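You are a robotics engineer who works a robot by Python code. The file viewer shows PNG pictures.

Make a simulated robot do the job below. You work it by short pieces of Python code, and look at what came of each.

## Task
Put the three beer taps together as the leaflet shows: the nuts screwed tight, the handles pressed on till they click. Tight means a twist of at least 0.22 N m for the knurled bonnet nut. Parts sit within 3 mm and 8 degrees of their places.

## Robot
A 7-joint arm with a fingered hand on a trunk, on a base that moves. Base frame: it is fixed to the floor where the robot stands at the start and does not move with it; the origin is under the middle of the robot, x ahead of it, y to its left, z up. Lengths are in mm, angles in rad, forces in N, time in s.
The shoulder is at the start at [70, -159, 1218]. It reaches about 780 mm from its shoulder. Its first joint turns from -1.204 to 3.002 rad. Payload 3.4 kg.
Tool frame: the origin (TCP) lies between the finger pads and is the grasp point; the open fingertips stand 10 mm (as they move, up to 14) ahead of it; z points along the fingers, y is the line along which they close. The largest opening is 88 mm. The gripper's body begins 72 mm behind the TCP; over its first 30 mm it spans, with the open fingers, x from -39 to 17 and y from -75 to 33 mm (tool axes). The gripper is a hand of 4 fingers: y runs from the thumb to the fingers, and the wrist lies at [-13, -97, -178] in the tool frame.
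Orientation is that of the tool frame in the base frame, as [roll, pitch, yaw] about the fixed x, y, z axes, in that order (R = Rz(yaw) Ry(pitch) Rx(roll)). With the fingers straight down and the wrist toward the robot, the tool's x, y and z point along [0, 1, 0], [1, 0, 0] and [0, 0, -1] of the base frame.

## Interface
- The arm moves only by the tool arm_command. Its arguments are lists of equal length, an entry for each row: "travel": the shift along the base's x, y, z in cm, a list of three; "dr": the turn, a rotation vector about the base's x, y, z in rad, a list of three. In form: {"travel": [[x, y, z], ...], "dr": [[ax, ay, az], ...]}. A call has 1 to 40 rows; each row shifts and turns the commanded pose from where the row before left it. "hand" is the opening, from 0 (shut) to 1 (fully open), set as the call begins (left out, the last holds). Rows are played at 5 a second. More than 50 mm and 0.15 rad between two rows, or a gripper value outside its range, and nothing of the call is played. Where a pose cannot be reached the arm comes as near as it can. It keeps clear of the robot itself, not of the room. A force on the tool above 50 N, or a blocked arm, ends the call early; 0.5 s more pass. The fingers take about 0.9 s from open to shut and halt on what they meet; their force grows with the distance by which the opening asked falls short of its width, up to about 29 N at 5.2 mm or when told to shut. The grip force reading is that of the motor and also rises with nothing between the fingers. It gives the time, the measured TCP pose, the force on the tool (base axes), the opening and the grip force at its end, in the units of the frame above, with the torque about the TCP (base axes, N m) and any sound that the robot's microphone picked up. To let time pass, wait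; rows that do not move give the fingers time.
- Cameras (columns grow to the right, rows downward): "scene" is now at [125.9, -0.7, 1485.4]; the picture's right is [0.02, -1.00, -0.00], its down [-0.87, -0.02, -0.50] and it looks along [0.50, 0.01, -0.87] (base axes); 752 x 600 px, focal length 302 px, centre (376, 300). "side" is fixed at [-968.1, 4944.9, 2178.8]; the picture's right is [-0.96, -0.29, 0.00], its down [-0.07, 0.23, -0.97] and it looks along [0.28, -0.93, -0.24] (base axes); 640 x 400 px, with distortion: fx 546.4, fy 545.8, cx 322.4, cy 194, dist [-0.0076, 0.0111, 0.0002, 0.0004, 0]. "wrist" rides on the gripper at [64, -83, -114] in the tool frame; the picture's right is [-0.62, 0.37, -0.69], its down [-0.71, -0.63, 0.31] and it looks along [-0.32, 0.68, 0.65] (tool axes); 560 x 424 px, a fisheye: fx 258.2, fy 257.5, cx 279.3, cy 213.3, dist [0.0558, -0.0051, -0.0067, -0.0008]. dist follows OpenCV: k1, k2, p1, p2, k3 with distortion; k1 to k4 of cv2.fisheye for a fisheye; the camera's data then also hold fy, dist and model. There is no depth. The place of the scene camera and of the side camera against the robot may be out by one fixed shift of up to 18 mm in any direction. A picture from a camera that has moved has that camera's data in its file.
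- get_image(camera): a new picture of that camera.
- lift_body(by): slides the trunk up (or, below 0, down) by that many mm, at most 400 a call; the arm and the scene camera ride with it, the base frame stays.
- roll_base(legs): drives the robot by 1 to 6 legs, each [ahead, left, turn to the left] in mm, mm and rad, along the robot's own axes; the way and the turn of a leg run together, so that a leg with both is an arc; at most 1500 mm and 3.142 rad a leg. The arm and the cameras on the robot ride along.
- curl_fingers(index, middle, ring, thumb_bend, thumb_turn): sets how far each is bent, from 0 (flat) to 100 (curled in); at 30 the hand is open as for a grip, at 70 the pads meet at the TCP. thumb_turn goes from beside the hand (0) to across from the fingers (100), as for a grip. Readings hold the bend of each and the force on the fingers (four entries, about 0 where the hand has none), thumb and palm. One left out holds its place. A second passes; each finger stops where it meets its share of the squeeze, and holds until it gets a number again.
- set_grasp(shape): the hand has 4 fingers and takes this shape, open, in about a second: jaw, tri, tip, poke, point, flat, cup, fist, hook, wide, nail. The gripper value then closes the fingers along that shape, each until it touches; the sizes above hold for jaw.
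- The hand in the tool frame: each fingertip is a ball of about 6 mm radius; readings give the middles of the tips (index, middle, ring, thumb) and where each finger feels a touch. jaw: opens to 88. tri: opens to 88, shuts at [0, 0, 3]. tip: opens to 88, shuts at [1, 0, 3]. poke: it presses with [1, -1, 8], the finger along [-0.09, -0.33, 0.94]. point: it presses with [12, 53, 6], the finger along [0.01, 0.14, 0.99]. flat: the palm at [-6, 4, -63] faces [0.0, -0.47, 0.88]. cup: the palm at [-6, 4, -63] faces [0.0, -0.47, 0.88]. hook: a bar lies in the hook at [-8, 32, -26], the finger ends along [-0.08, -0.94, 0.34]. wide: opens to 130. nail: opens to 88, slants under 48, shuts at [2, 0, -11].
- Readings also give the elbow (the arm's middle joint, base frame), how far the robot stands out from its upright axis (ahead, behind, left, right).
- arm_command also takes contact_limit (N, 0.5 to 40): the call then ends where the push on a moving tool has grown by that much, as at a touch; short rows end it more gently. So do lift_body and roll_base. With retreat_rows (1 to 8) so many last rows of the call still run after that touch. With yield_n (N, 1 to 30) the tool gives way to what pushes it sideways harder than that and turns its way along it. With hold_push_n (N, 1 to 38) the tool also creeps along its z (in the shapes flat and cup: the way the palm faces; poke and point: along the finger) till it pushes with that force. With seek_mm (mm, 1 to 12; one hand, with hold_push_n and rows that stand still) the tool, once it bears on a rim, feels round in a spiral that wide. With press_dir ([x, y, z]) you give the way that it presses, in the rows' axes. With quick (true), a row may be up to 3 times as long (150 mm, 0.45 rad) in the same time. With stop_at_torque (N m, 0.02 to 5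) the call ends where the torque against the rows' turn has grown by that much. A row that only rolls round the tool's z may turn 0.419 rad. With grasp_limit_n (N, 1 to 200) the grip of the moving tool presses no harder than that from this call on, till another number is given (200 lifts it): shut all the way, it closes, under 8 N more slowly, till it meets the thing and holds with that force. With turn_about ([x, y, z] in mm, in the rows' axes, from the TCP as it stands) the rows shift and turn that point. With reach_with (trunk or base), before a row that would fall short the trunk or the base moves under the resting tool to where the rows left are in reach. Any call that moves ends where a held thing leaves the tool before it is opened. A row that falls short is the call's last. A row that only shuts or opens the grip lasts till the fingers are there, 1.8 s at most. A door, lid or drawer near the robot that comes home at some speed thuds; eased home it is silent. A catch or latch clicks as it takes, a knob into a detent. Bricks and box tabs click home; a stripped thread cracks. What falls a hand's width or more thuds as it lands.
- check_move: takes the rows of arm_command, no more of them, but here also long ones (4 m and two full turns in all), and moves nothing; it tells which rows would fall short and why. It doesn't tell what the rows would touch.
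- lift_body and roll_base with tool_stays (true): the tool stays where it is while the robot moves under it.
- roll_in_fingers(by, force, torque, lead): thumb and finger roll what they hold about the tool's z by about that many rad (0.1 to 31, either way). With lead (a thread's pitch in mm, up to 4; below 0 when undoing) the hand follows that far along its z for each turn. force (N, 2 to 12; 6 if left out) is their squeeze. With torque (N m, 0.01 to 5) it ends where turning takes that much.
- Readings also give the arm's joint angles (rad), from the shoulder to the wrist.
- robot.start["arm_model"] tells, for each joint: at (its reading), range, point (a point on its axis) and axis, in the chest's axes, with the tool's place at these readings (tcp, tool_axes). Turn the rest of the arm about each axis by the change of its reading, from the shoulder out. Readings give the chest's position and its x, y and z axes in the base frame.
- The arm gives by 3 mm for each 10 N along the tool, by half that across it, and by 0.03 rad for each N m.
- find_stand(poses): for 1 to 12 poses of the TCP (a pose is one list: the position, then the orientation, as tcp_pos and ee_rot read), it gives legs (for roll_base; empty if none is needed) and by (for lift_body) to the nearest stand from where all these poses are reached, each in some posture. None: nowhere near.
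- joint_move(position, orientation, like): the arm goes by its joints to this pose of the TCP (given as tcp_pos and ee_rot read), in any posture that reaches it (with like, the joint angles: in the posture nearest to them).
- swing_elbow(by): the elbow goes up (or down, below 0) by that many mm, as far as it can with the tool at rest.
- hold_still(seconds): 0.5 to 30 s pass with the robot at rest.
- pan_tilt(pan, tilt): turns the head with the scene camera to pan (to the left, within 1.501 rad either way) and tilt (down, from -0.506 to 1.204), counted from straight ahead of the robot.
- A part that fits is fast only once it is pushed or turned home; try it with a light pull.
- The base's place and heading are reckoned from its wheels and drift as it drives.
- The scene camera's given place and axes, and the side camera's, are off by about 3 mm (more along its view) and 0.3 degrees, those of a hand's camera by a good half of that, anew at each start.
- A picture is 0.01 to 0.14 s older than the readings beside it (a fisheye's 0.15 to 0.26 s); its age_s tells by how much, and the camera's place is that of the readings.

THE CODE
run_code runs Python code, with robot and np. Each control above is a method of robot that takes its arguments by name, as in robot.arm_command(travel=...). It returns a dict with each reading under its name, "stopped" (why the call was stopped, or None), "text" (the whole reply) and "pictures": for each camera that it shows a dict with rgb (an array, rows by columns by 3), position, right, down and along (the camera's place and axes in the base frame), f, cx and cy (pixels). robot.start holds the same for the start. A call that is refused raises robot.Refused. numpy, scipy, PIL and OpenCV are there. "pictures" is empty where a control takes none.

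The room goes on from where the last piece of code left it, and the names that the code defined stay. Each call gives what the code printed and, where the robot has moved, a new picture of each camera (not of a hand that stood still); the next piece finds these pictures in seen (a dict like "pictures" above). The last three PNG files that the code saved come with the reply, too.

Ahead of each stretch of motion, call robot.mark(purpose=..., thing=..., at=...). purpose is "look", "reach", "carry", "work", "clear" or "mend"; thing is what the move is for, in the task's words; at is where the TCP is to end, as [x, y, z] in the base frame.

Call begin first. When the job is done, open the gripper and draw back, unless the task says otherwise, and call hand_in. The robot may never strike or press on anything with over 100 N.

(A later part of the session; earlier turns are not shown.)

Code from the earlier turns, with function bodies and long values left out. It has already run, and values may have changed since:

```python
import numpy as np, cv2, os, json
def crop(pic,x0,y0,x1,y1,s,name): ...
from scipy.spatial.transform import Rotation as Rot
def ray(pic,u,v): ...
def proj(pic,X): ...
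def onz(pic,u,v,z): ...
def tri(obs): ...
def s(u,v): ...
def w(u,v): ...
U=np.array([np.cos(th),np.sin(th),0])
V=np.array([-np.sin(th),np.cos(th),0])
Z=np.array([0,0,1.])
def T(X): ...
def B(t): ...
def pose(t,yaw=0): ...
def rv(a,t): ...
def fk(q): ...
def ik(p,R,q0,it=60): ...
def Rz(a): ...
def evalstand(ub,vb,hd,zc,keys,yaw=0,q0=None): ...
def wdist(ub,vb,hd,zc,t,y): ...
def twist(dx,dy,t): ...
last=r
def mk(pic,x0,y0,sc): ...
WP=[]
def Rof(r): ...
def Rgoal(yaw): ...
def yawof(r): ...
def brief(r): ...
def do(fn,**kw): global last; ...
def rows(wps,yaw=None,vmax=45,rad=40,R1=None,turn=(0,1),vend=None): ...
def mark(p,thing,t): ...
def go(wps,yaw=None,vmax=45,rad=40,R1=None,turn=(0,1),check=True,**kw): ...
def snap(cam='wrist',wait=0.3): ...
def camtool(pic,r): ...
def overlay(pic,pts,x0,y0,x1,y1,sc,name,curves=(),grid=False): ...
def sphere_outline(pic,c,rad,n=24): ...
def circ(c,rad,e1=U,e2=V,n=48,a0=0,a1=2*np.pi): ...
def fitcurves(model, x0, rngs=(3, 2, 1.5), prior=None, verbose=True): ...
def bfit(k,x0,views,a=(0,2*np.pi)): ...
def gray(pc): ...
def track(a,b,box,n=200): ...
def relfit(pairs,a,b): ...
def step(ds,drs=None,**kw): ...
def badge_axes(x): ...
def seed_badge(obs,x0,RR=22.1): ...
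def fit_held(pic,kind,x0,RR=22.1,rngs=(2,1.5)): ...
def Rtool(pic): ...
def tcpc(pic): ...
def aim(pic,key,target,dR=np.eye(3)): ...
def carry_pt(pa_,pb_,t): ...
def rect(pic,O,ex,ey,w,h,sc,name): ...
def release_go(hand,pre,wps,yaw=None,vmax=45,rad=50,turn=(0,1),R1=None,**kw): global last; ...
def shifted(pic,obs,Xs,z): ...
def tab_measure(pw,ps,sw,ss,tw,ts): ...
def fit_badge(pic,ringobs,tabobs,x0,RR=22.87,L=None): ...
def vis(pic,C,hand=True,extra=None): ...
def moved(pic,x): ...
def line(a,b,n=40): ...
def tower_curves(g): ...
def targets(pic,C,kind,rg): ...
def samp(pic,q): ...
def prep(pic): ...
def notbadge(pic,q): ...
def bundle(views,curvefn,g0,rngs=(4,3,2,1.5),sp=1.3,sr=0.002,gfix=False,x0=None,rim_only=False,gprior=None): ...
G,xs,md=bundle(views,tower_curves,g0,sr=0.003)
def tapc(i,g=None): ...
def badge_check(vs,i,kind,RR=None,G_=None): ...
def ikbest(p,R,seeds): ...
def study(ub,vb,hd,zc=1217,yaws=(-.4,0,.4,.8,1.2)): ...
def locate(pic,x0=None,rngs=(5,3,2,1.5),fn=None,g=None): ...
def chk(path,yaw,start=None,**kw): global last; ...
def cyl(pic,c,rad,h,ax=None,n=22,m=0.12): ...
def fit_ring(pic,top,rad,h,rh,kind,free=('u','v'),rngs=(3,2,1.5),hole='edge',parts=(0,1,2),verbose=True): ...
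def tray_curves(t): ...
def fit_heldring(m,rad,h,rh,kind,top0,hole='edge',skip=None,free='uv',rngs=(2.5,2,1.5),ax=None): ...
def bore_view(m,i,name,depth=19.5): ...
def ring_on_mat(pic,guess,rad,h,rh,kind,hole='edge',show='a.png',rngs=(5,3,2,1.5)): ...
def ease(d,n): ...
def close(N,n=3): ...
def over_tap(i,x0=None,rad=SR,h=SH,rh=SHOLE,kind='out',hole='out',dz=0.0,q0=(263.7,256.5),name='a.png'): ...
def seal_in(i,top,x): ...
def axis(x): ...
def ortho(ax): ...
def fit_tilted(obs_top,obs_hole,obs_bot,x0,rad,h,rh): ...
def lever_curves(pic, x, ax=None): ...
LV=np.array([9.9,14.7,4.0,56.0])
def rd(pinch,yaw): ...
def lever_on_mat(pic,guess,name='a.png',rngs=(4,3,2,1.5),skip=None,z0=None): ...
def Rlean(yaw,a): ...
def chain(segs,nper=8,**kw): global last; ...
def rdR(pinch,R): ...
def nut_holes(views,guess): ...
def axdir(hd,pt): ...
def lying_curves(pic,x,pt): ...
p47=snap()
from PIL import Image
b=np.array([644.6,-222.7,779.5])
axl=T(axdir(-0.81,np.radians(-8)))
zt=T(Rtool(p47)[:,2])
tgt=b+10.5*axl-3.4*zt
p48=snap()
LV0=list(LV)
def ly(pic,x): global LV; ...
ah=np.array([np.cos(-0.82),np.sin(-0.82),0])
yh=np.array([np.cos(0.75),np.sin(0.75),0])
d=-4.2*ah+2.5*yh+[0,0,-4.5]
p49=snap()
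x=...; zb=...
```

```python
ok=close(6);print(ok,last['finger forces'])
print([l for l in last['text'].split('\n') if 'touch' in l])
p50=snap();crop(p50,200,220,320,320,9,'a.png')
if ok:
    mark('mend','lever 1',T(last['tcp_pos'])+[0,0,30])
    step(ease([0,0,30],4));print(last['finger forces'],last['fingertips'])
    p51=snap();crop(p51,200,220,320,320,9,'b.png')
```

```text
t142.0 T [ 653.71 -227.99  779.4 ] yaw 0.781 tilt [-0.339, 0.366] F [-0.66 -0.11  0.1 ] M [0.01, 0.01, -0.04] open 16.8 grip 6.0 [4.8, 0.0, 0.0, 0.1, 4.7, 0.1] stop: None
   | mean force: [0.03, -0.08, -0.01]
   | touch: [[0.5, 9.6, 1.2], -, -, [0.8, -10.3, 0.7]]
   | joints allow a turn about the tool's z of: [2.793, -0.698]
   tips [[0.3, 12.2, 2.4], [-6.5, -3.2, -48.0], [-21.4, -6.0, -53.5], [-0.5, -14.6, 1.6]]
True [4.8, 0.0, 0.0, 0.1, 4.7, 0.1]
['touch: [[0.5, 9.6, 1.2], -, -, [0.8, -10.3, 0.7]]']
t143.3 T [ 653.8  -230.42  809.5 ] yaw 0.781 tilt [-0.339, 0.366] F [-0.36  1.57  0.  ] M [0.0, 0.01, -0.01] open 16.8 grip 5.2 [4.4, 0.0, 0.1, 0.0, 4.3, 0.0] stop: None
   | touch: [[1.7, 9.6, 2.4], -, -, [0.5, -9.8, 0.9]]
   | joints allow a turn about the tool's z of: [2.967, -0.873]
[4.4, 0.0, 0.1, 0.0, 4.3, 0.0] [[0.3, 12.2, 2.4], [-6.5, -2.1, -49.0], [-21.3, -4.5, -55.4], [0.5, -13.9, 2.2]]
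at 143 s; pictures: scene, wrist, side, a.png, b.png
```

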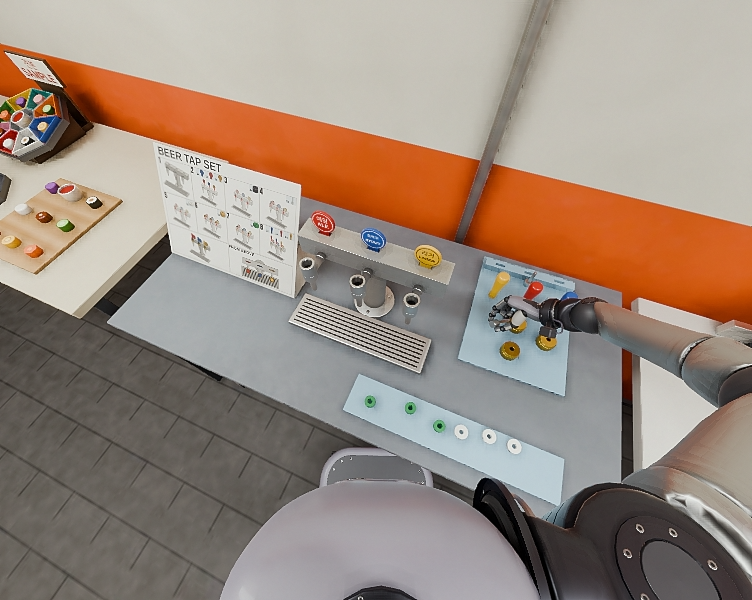

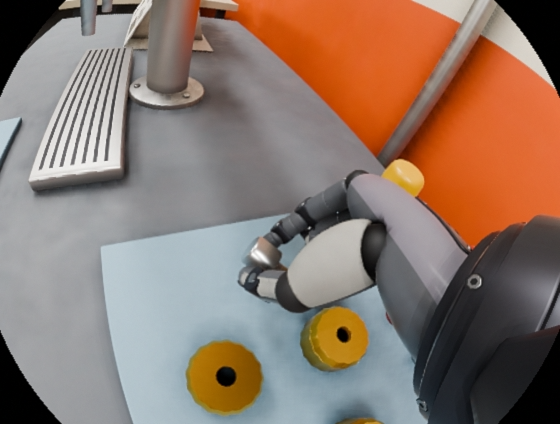

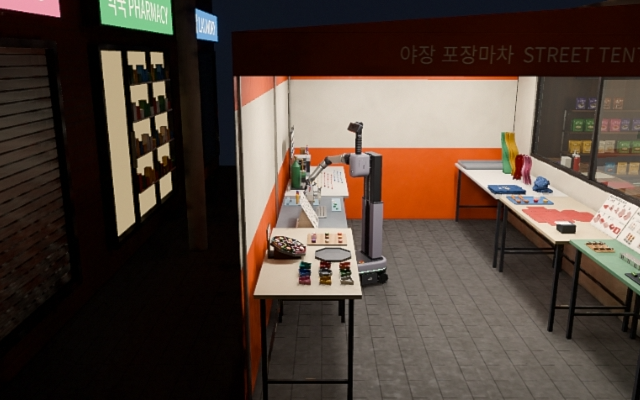

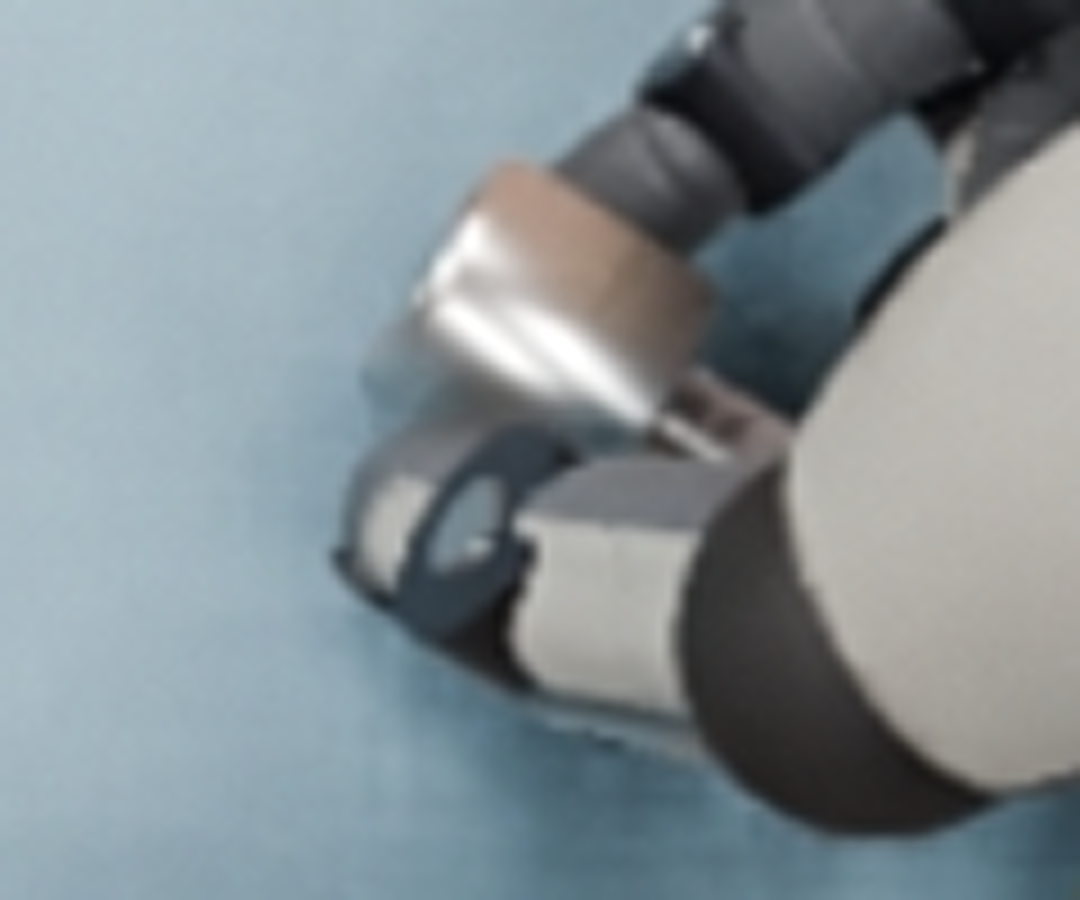

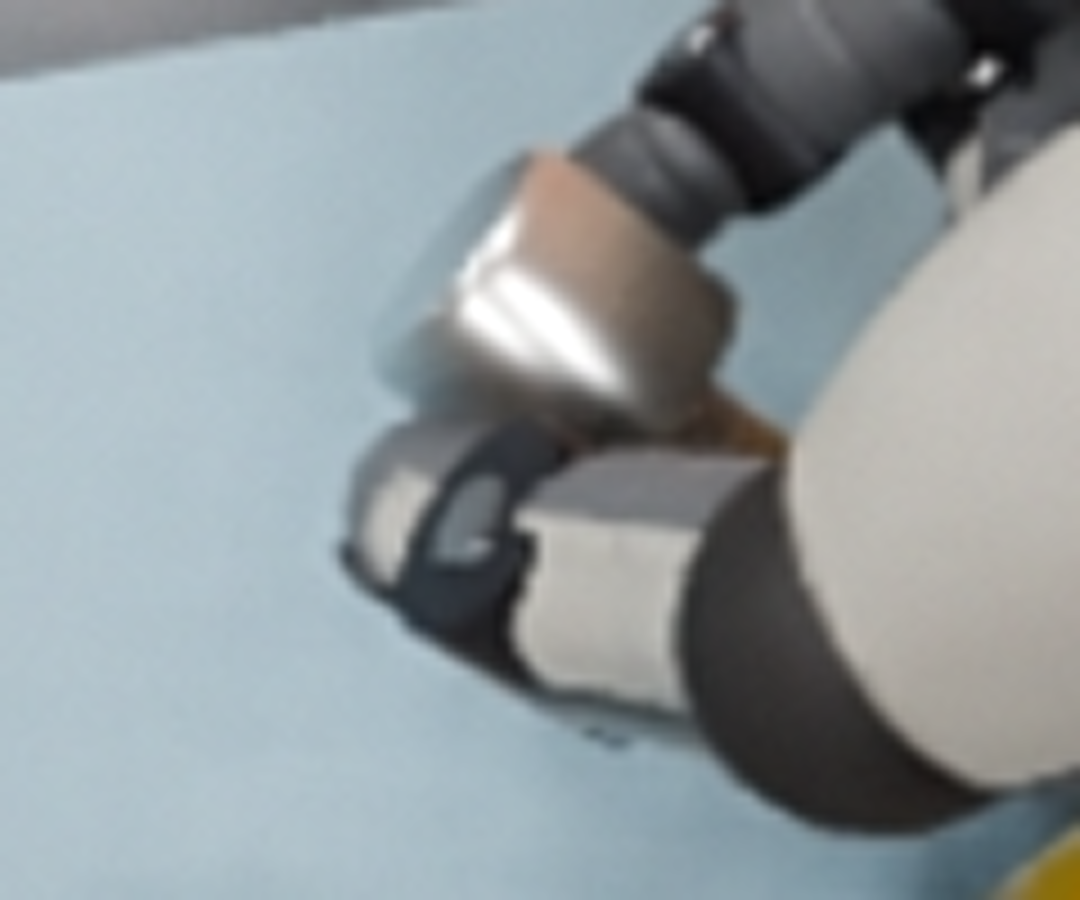

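```python
p52=snap();crop(p52,200,220,320,320,9,'b.png')
def heldly(pic,x,r=9.85,h=17.2):
    # x: bottom centre (T), heading, pitch
    b=B(x[:3]);ax=axdir(x[3],x[4]);d=pic['position']-b;d=d-(d@ax)*ax;d/=np.linalg.norm(d);s_=np.cross(ax,d)
    if s_@B([1,1,0])<0:s_=-s_
    return [line(b+1.5*ax+r*s_,b+(h-1.5)*ax+r*s_,10),circ(b,r-.3,d,s_,14,-1.0,1.4),circ(b,r-.3,d,s_,14,1.8,4.2),circ(b+h*ax,r-.3,d,s_,14,-.4,1.3)]
for p in (p51,p52):
    prep(p);c=tcpc(p)+3*zt
    pt=np.radians(-30);x0=np.r_[c-10.5*T(axdir(-0.82,pt)),-0.82,pt]
    x=fitcurves(lambda x:[(p,C,'edge') for C in heldly(p,x)],x0,rngs=(3,2,1.5),prior=lambda x:np.r_[(x[3]+.82)*10,0.5*(np.cross(c-x[:3],T(axdir(x[3],x[4]))))])
    print(np.degrees(x[4]),(c-x[:3])@T(axdir(x[3],x[4])))
overlay(p52,[B(c)],200,220,320,320,9,'a.png',heldly(p52,x))
crop(seen['scene'],470,280,560,360,10,'c.png')
```

```text
fit [ 647.52 -221.4   811.76   -0.83   -0.28] med px 0.15
-16.08732562335745 9.726251338981651
fit [ 647.57 -221.36  811.67   -0.83   -0.28] med px 0.11
-15.97521847157413 9.693372272344883
at 143 s; pictures: b.png, a.png, c.png
```

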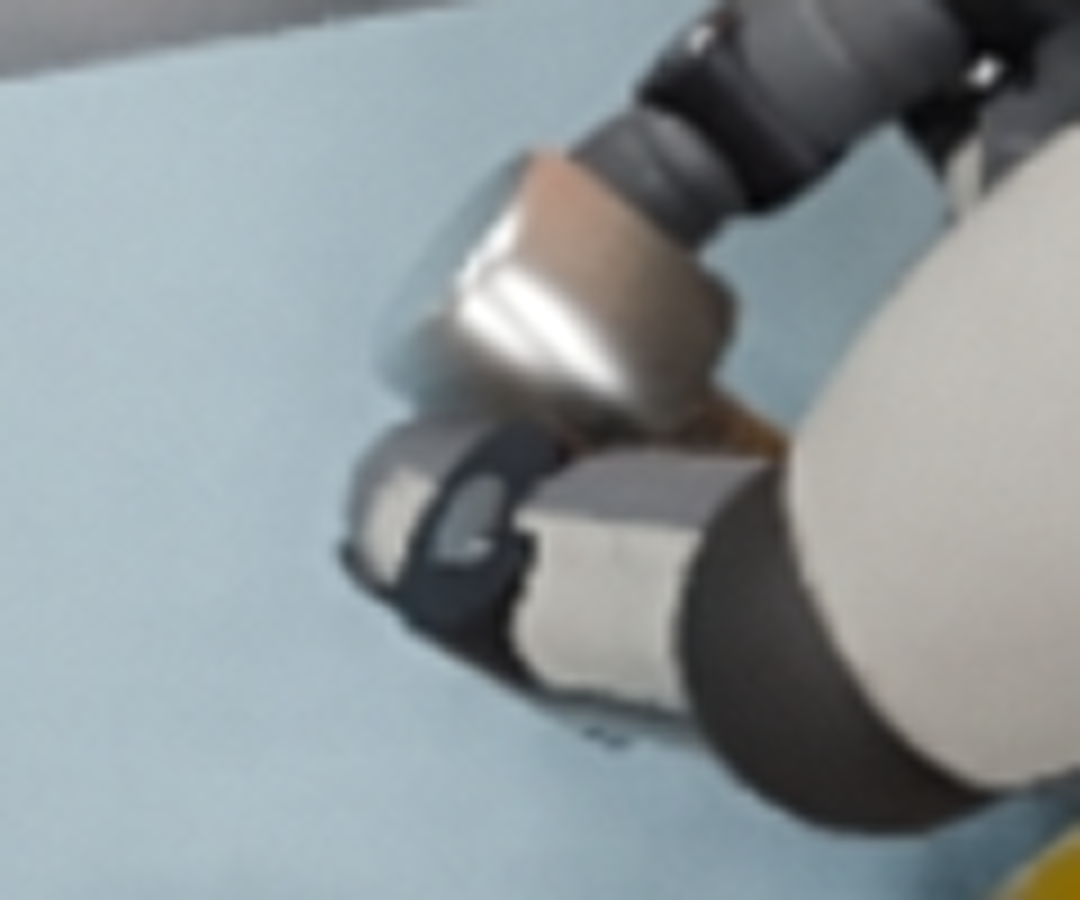

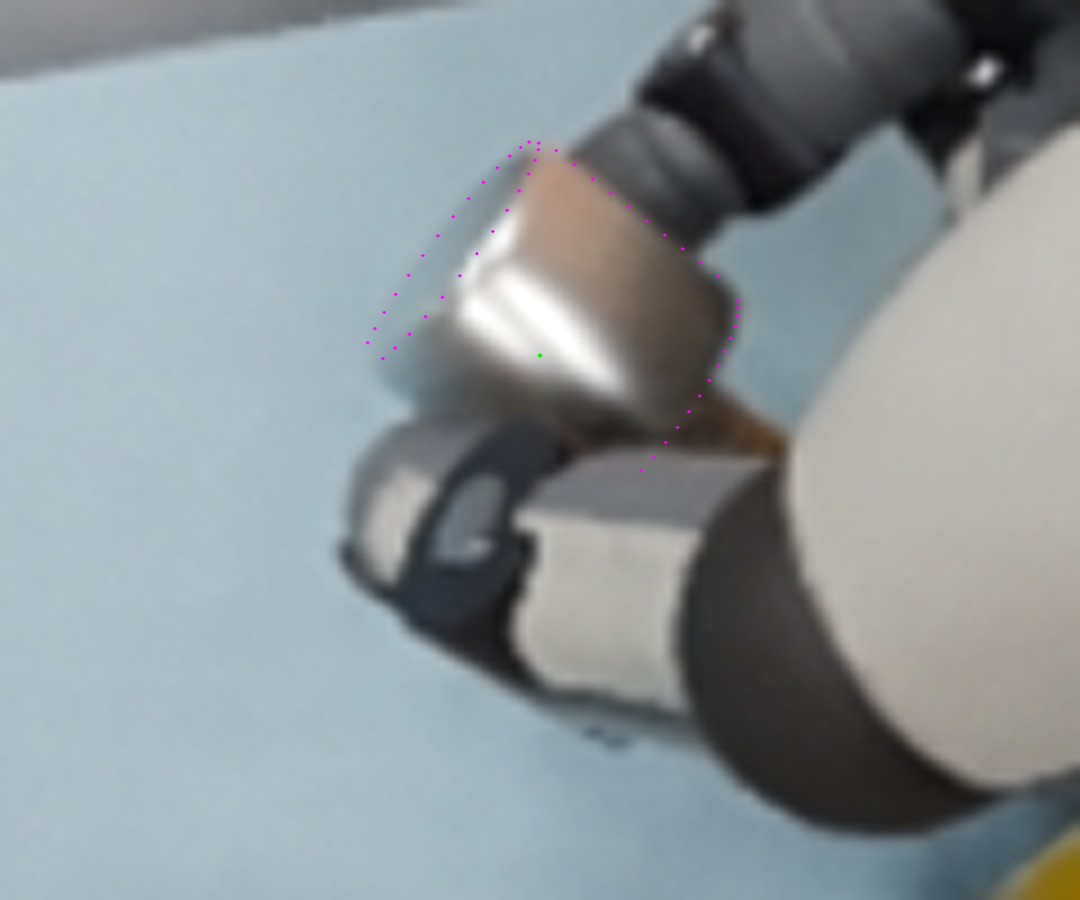

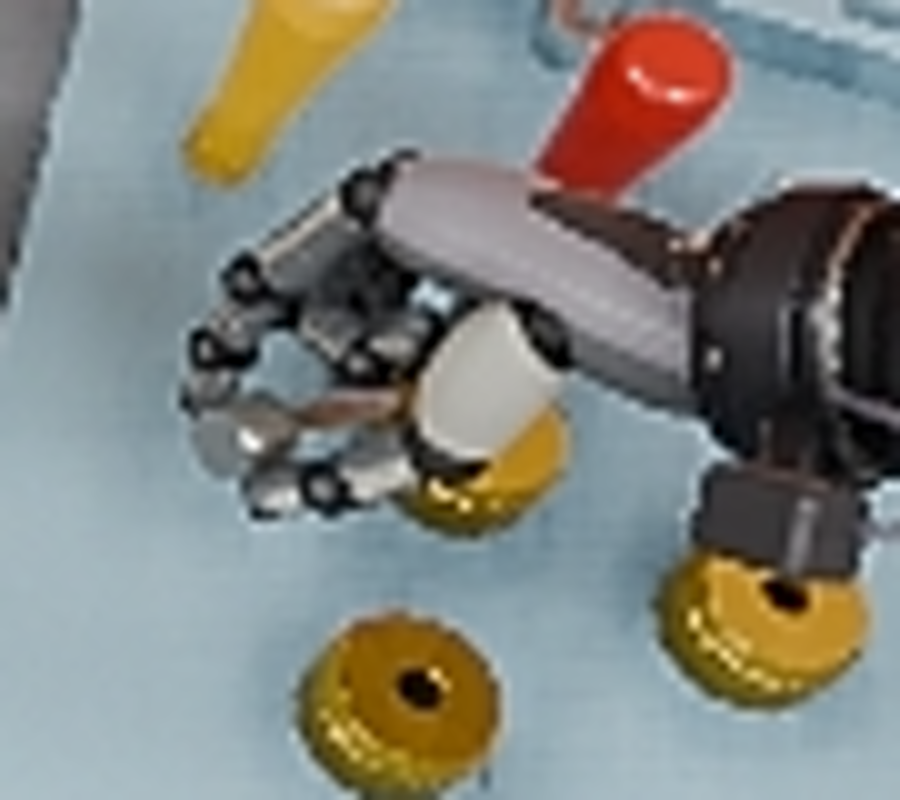

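```python
from scipy.interpolate import PchipInterpolator
def posepath(keys,vmax=40,wmax=0.13):
    """keys: list of (Tpos,yaw,lean_deg), from the present pose; smooth rows"""
    R0=Rof(last);P=np.array([T(last['tcp_pos'])]+[k[0] for k in keys],float)
    Rs=[R0]+[Rlean(k[1],np.radians(k[2])) if not isinstance(k[1],np.ndarray) else k[1] for k in keys]
    rvs=np.array([Rot.from_matrix(R@R0.T).as_rotvec() for R in Rs])
    seg=np.array([max(np.linalg.norm(P[i+1]-P[i])/vmax,Rot.from_matrix(Rs[i+1]@Rs[i].T).magnitude()/wmax) for i in range(len(keys))])
    s=np.r_[0,np.cumsum(seg)]
    from scipy.interpolate import CubicSpline
    fp=CubicSpline(s,P,bc_type='natural');fr=CubicSpline(s,rvs,bc_type='natural')
    ss=np.linspace(0,s[-1],600);PP=fp(ss);RR=Rot.from_rotvec(fr(ss))
    c=np.maximum(np.linalg.norm(np.diff(PP,axis=0),axis=1)/vmax,(RR[1:]*RR[:-1].inv()).magnitude()/wmax);c=np.r_[0,np.cumsum(c)]
    n=2
    while True:
        i=np.arange(n);w=np.minimum(np.minimum((i+1)/2.5,(n-i)/3.0),1)
        if w.sum()>=c[-1]:break
        n+=1
    q=np.interp(np.r_[0,np.cumsum(w)]/w.sum()*c[-1],c,ss);PP=fp(q);RR=Rot.from_rotvec(fr(q))
    tr=[(B(d)/10).tolist() for d in np.diff(PP,axis=0)];dr=(RR[1:]*RR[:-1].inv()).as_rotvec().tolist()
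    return tr,dr,PP
def pcheck(keys,**kw):
    tr,dr,PP=posepath(keys,**kw);t=robot.check_move(travel=tr,dr=dr)['text'];print(len(tr),t[:420]);return tr,dr,PP
for psi in (1.1,1.3,1.5):
    keys=[((635,-205,880),0.76,15),((560,-90,1005),0.85,-12),((520,70,1040),(0.85+psi)/2,-45),((543,190,1015),psi,-78)]
    tr,dr,PP=pcheck(keys)
print(PP.round(0))
```

```text
18 every row is in reach
fingertips at the last pose, as now bent (base frame): [[468.0, 352.0, 1015.0], [417.0, 347.0, 1033.0], [414.0, 345.0, 1048.0], [463.0, 327.0, 1015.0]]
19 every row is in reach
fingertips at the last pose, as now bent (base frame): [[466.0, 353.0, 1015.0], [417.0, 338.0, 1033.0], [414.0, 336.0, 1048.0], [465.0, 327.0, 1015.0]]
19 every row is in reach
fingertips at the last pose, as now bent (base frame): [[463.0, 353.0, 1015.0], [418.0, 329.0, 1032.0], [416.0, 326.0, 1047.0], [468.0, 328.0, 1015.0]]
[[ 654. -230.  810.]
 [ 651. -226.  823.]
 [ 644. -217.  850.]
 [ 633. -203.  885.]
 [ 619. -184.  917.]
 [ 603. -162.  945.]
 [ 587. -137.  971.]
 [ 570. -109.  993.]
 [ 554.  -78. 1011.]
 [ 541.  -45. 1025.]
 [ 532.  -13. 1033.]
 [ 525.   18. 1038.]
 [ 521.   47. 1040.]
 [ 520.   74. 1040.]
 [ 521.  100. 1037.]
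 [ 525.  124. 1033.]
 [ 530.  147. 1028.]
 [ 536.  169. 1022.]
 [ 541.  183. 1017.]
 [ 543.  190. 1015.]]
at 143 s; pictures: scene, wrist, side
```

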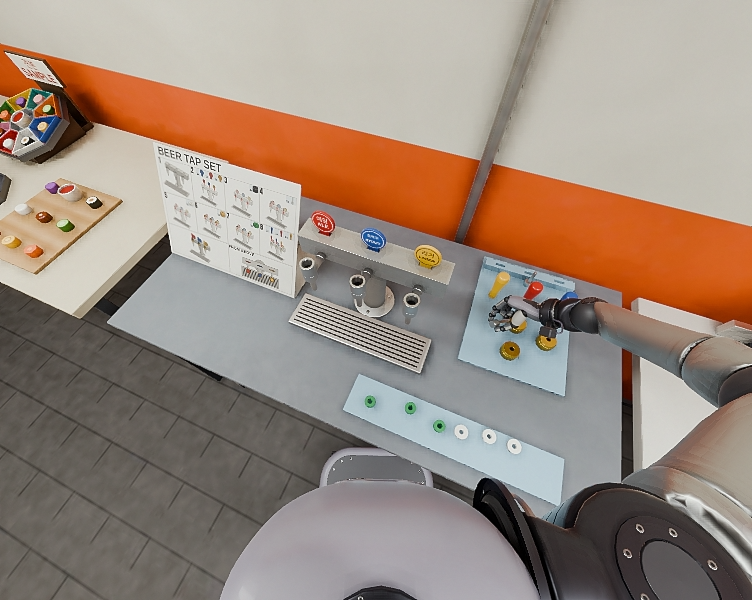

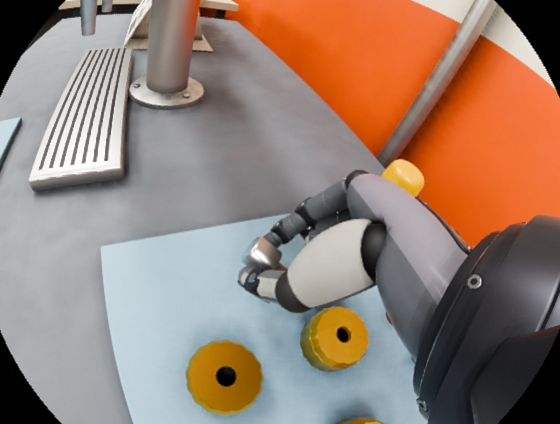

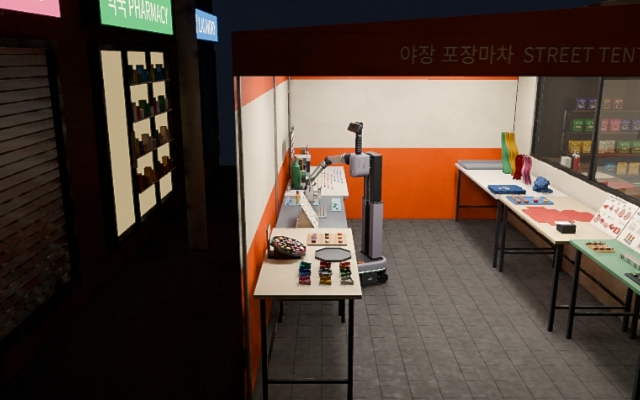

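```python
psi=1.35
keys=[((632,-208,880),0.76,12),((552,-98,1008),0.85,-15),((520,70,1038),1.1,-48),((543,192,1008),psi,-78)]
tr,dr,PP=pcheck(keys,vmax=36,wmax=0.12)
mark('carry','lever 1',keys[-1][0])
do('arm_command',travel=tr,dr=dr,grasp_limit_n=8);print(last['fingertips'])
p53=snap();Image.fromarray(p53['rgb']).resize((1120,848),Image.LANCZOS).save('a.png');crop(p53,180,200,340,320,7,'b.png')
```

```text
20 every row is in reach
fingertips at the last pose, as now bent (base frame): [[464.0, 355.0, 1008.0], [416.0, 337.0, 1026.0], [413.0, 335.0, 1041.0], [465.0, 329.0, 1008.0]]
t148.7 T [ 544.33  193.4  1008.7 ] yaw 1.585 tilt [0.955, -0.213] F [ 0.48 -0.15  0.  ] M [0.03, -0.01, 0.01] open 14.6 grip 8.2 [7.2, 0.0, 0.0, 0.0, 7.2, 0.0] stop: None
   | touch: [[1.1, 7.5, 2.1], -, -, [1.4, -9.8, 2.0]]
   | joints allow a turn about the tool's z of: [0.524, -0.873]
[[0.0, 11.0, 2.9], [-6.5, -2.1, -49.0], [-21.8, -3.2, -55.3], [0.9, -13.2, 2.0]]
at 149 s; pictures: scene, wrist, side, a.png, b.png
```

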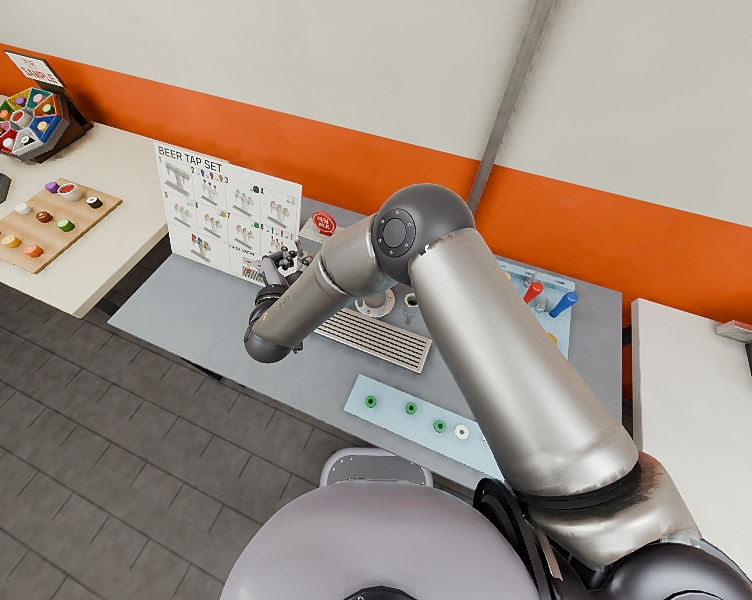

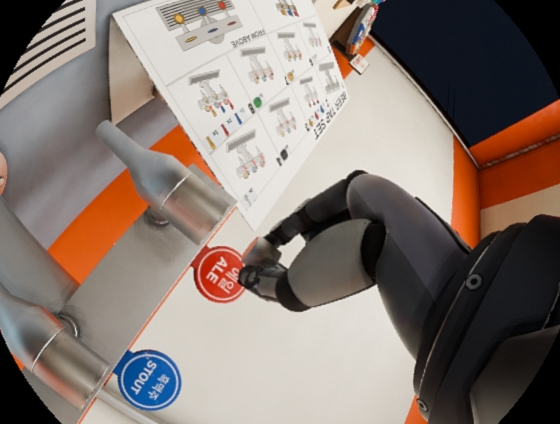

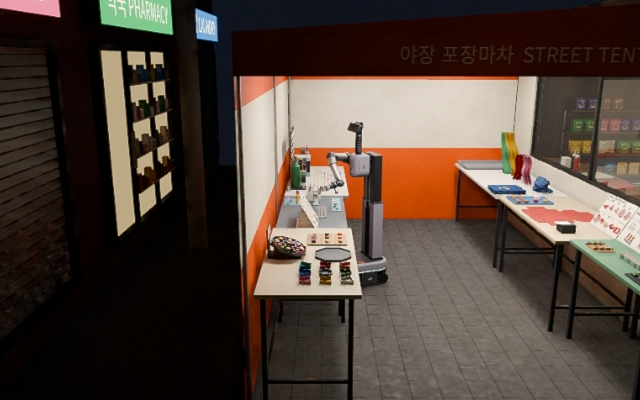

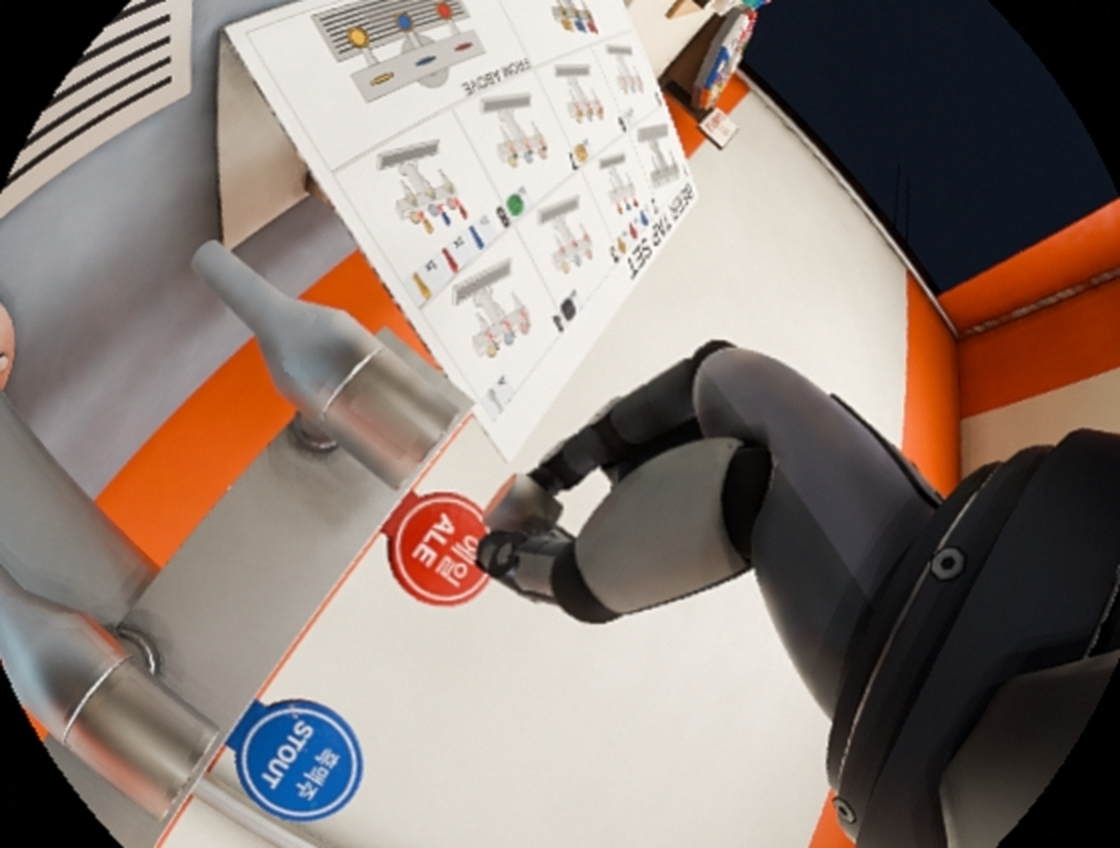

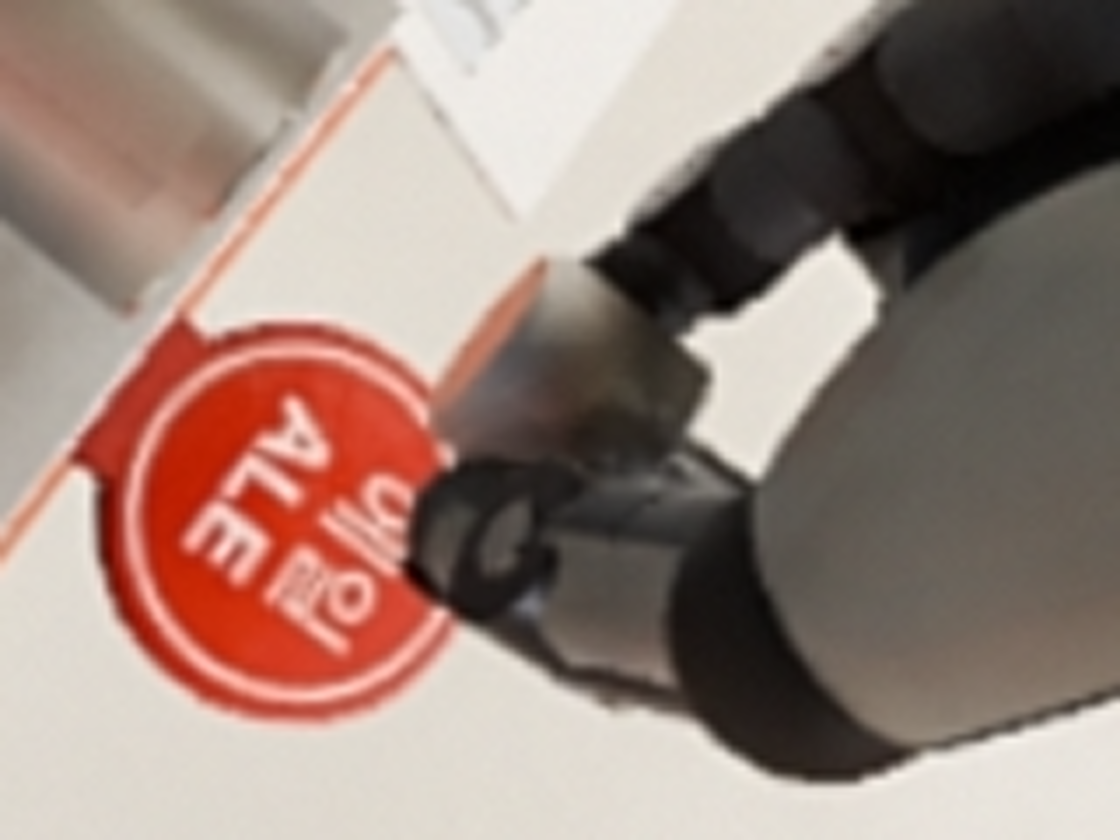

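```python
print(T(last['elbow']),last['joint angles'])
print(G)
print(T(p53['position']),tcpc(p53))
def tapside(pic,i):
    c=B(tapc(i));d=pic['position']-c;d[2]=0;D=np.linalg.norm(d);d/=D;s_=np.cross(Z,d);r=16;a=np.arccos(r/D)
    o=[line(c+r*(np.cos(a)*d+sg*np.sin(a)*s_)-2*Z,c+r*(np.cos(a)*d+sg*np.sin(a)*s_)-28*Z,14) for sg in(1,-1)]
    o+=[circ(c,r,d,s_,14,-1.2,1.2)]
    return o
overlay(p53,[],0,100,300,424,4,'a.png',tapside(p53,1)+tapside(p53,2)+[c for c,k in tower_curves(G)][6:])
crop(seen['scene'],240,210,360,310,9,'c.png')
```

```text
[ 437.26  -48.04 1273.2 ] [1.871, -0.384, 0.817, 1.651, -2.616, -1.524, 0.986]
[546.51  81.75 974.22  -0.02 114.93  15.83  11.91   4.54  56.96 113.22 170.04]
[402.37 138.82 969.5 ] [ 545.45  194.17 1008.27]
at 149 s; pictures: a.png, c.png
```

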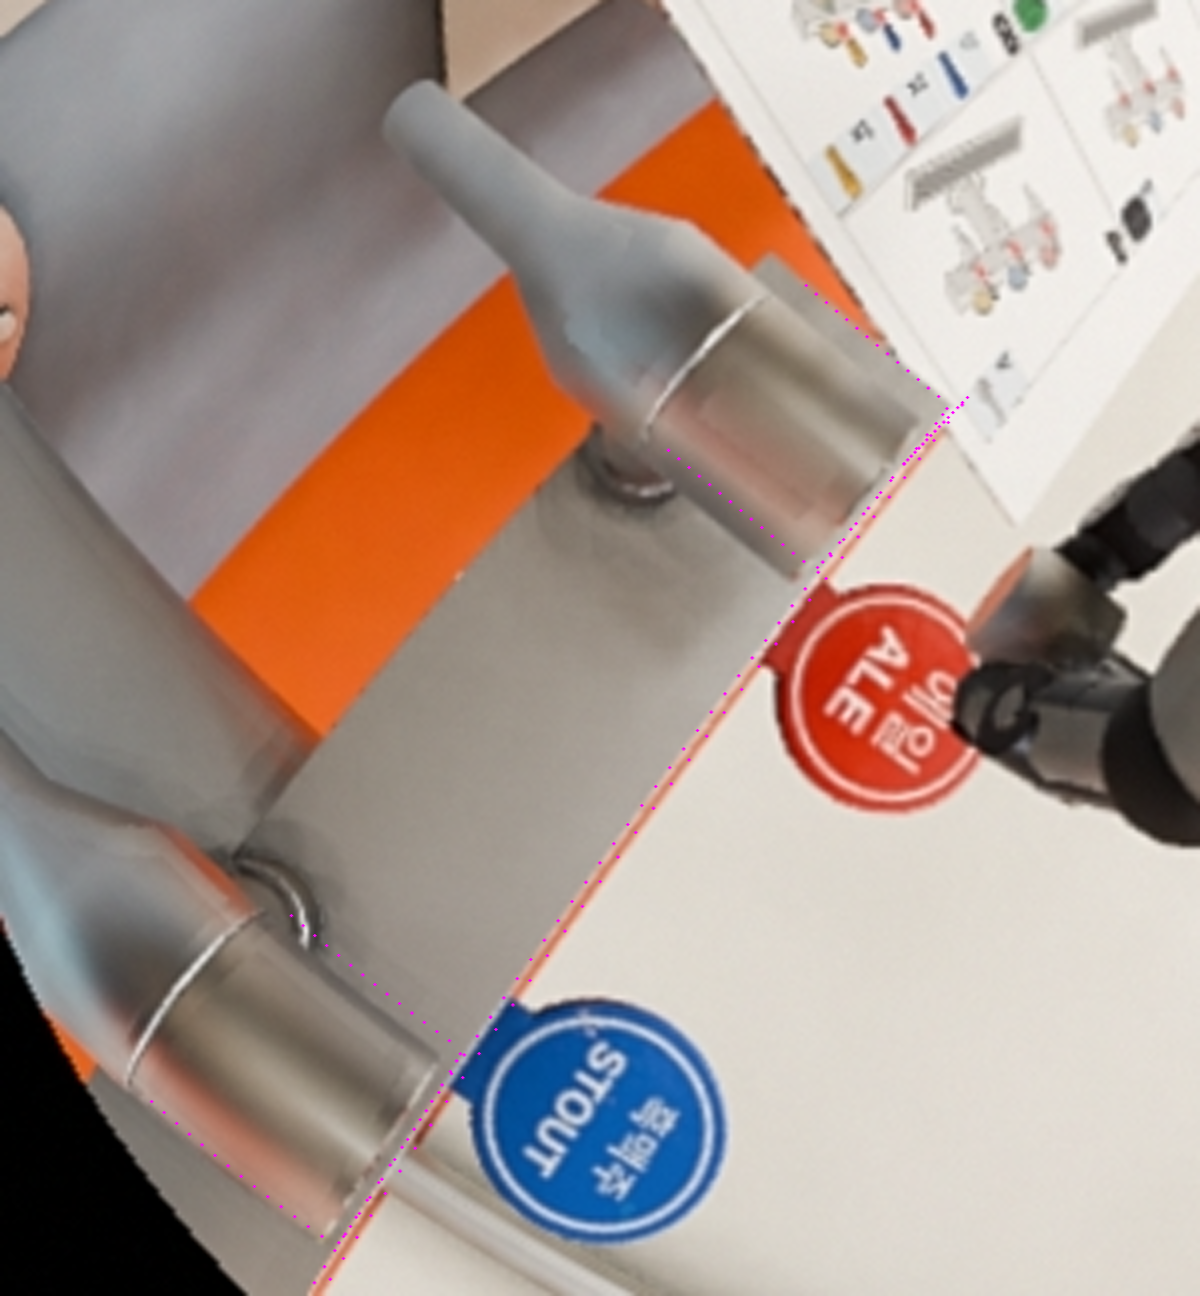

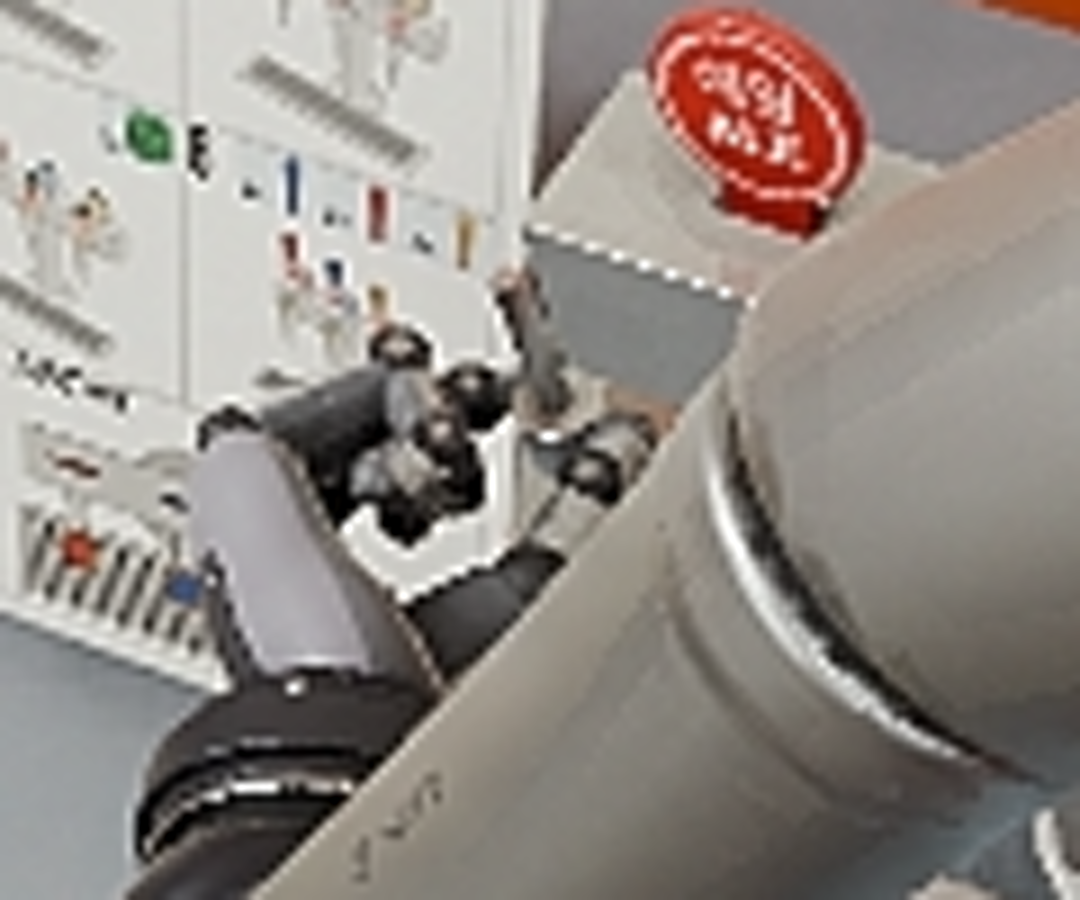

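```python
def side_model(pic,x):
    m=moved(pic,x);O=B(G[:3]);eu=Rz(G[3])@U;ev=Rz(G[3])@V;t=O+G[7]*Z
    cs=tapside(m,1)+tapside(m,2)+[line(t+G[8]*eu+75*ev,t+G[8]*eu+90*ev,8),line(t+G[8]*eu+20*ev,t+G[8]*eu+70*ev,16),line(t+G[8]*eu+(G[10])*ev-3*Z,t+G[8]*eu+G[10]*ev-40*Z,12)]
    return m,cs
def side_fit(p,x0,rngs=(3,2,1.5,1.2)):
    prep(p)
    def md(x):
        m,cs=side_model(p,x);return [(m,C,'edge') for C in cs]
    x=fitcurves(md,x0,rngs=rngs,prior=lambda x:np.r_[x[:3]/4,x[3:]/0.003]);return x
xs53=side_fit(p53,np.r_[0,3.5,2.5,0,0,0])
m53,cs=side_model(p53,xs53);print(T(m53['position']),tcpc(m53))
overlay(m53,[],0,130,300,424,4,'a.png',cs)
```

```text
fit [ 1.21  0.96  5.71 -0.01  0.03  0.02] med px 0.19
[403.58 139.78 975.21] [ 546.62  198.05 1009.58]
at 149 s; pictures: a.png
```

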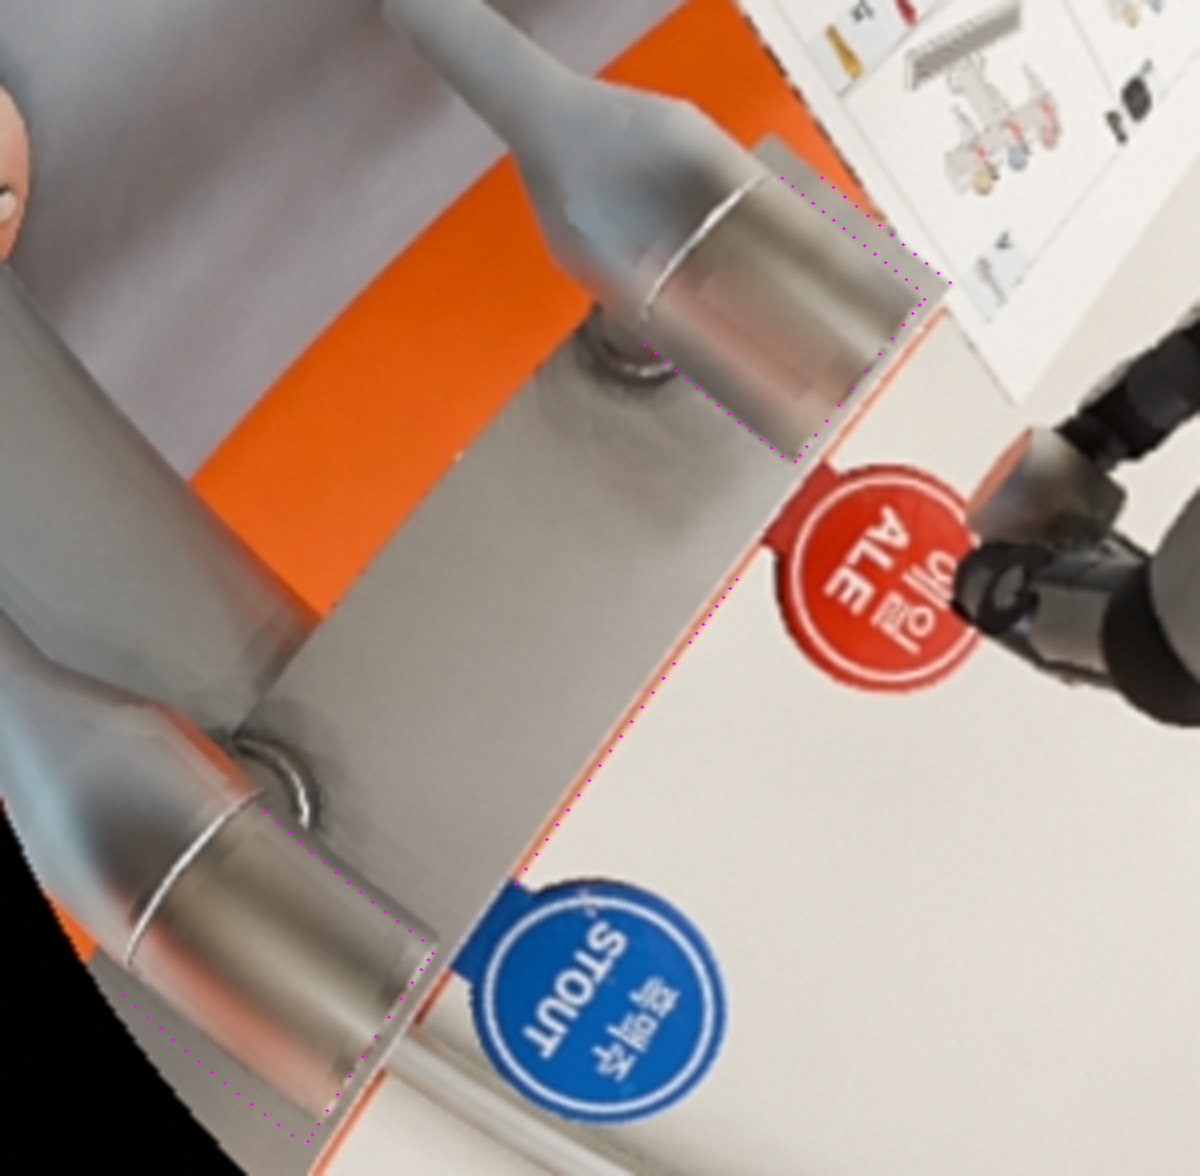

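```python
def gcrop(pic,x0,y0,x1,y1,s,name,lo=None,hi=None,grid=10):
    im=pic['rgb'][y0:y1,x0:x1].astype(np.float32)
    lo=np.percentile(im,1) if lo is None else lo;hi=np.percentile(im,99) if hi is None else hi
    c=cv2.resize(np.clip((im-lo)/(hi-lo),0,1)*255,None,fx=s,fy=s,interpolation=cv2.INTER_CUBIC).clip(0,255).astype(np.uint8).copy()
    Image.fromarray(c).save(name)
gcrop(p53,145,155,245,255,11,'a.png',80,200)
gcrop(p53,20,320,125,420,11,'b.png',70,200)
gcrop(p53,232,228,302,298,15,'c.png',20,230)
print([(p['id'],T(p['tcp']).round(0).tolist()) for p in WP if T(p['tcp'])[2]>970])
```

```text
[(3, [628.0, 111.0, 1088.0]), (4, [637.0, 193.0, 1041.0]), (5, [636.0, 193.0, 1039.0]), (6, [633.0, 195.0, 1043.0]), (7, [633.0, 196.0, 1021.0]), (8, [634.0, 194.0, 1020.0]), (9, [635.0, 195.0, 1062.0]), (12, [636.0, 79.0, 1050.0]), (13, [630.0, 84.0, 1042.0]), (14, [630.0, 84.0, 1042.0]), (15, [632.0, 81.0, 1040.0]), (16, [632.0, 80.0, 1017.0]), (17, [633.0, 81.0, 1062.0]), (20, [631.0, -37.0, 1053.0]), (21, [633.0, -31.0, 1049.0]), (22, [633.0, -31.0, 1049.0]), (23, [633.0, -31.0, 1049.0]), (24, [633.0, -31.0, 1049.0]), (25, [633.0, -31.0, 1049.0]), (26, [632.0, -31.0, 1027.0]), (27, [629.0, -30.0, 1080.0]), (28, [530.0, -4.0, 1081.0]), (33, [547.0, 196.0, 996.0]), (34, [551.0, 194.0, 985.0]), (35, [551.0, 192.0, 1033.0]), (38, [549.0, 79.0, 997.0]), (39, [547.0, 79.0, 986.0]), (40, [547.0, 78.0, 1038.0]), (41, [543.0, 59.0, 996.0]), (42, [540.0, 59.0, 983.0]), (43, [551.0, 66.0, 1041.0]), (47, [547.0, -37.0, 998.0]), (48, [544.0, -35.0, 985.0]), (49, [550.0, -39.0, 1042.0]), (50, [626.0, -33.0, 1078.0]), (54, [548.0, 194.0, 1038.0]), (62, [544.0, 193.0, 1009.0])]
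at 149 s; pictures: a.png, b.png, c.png
```

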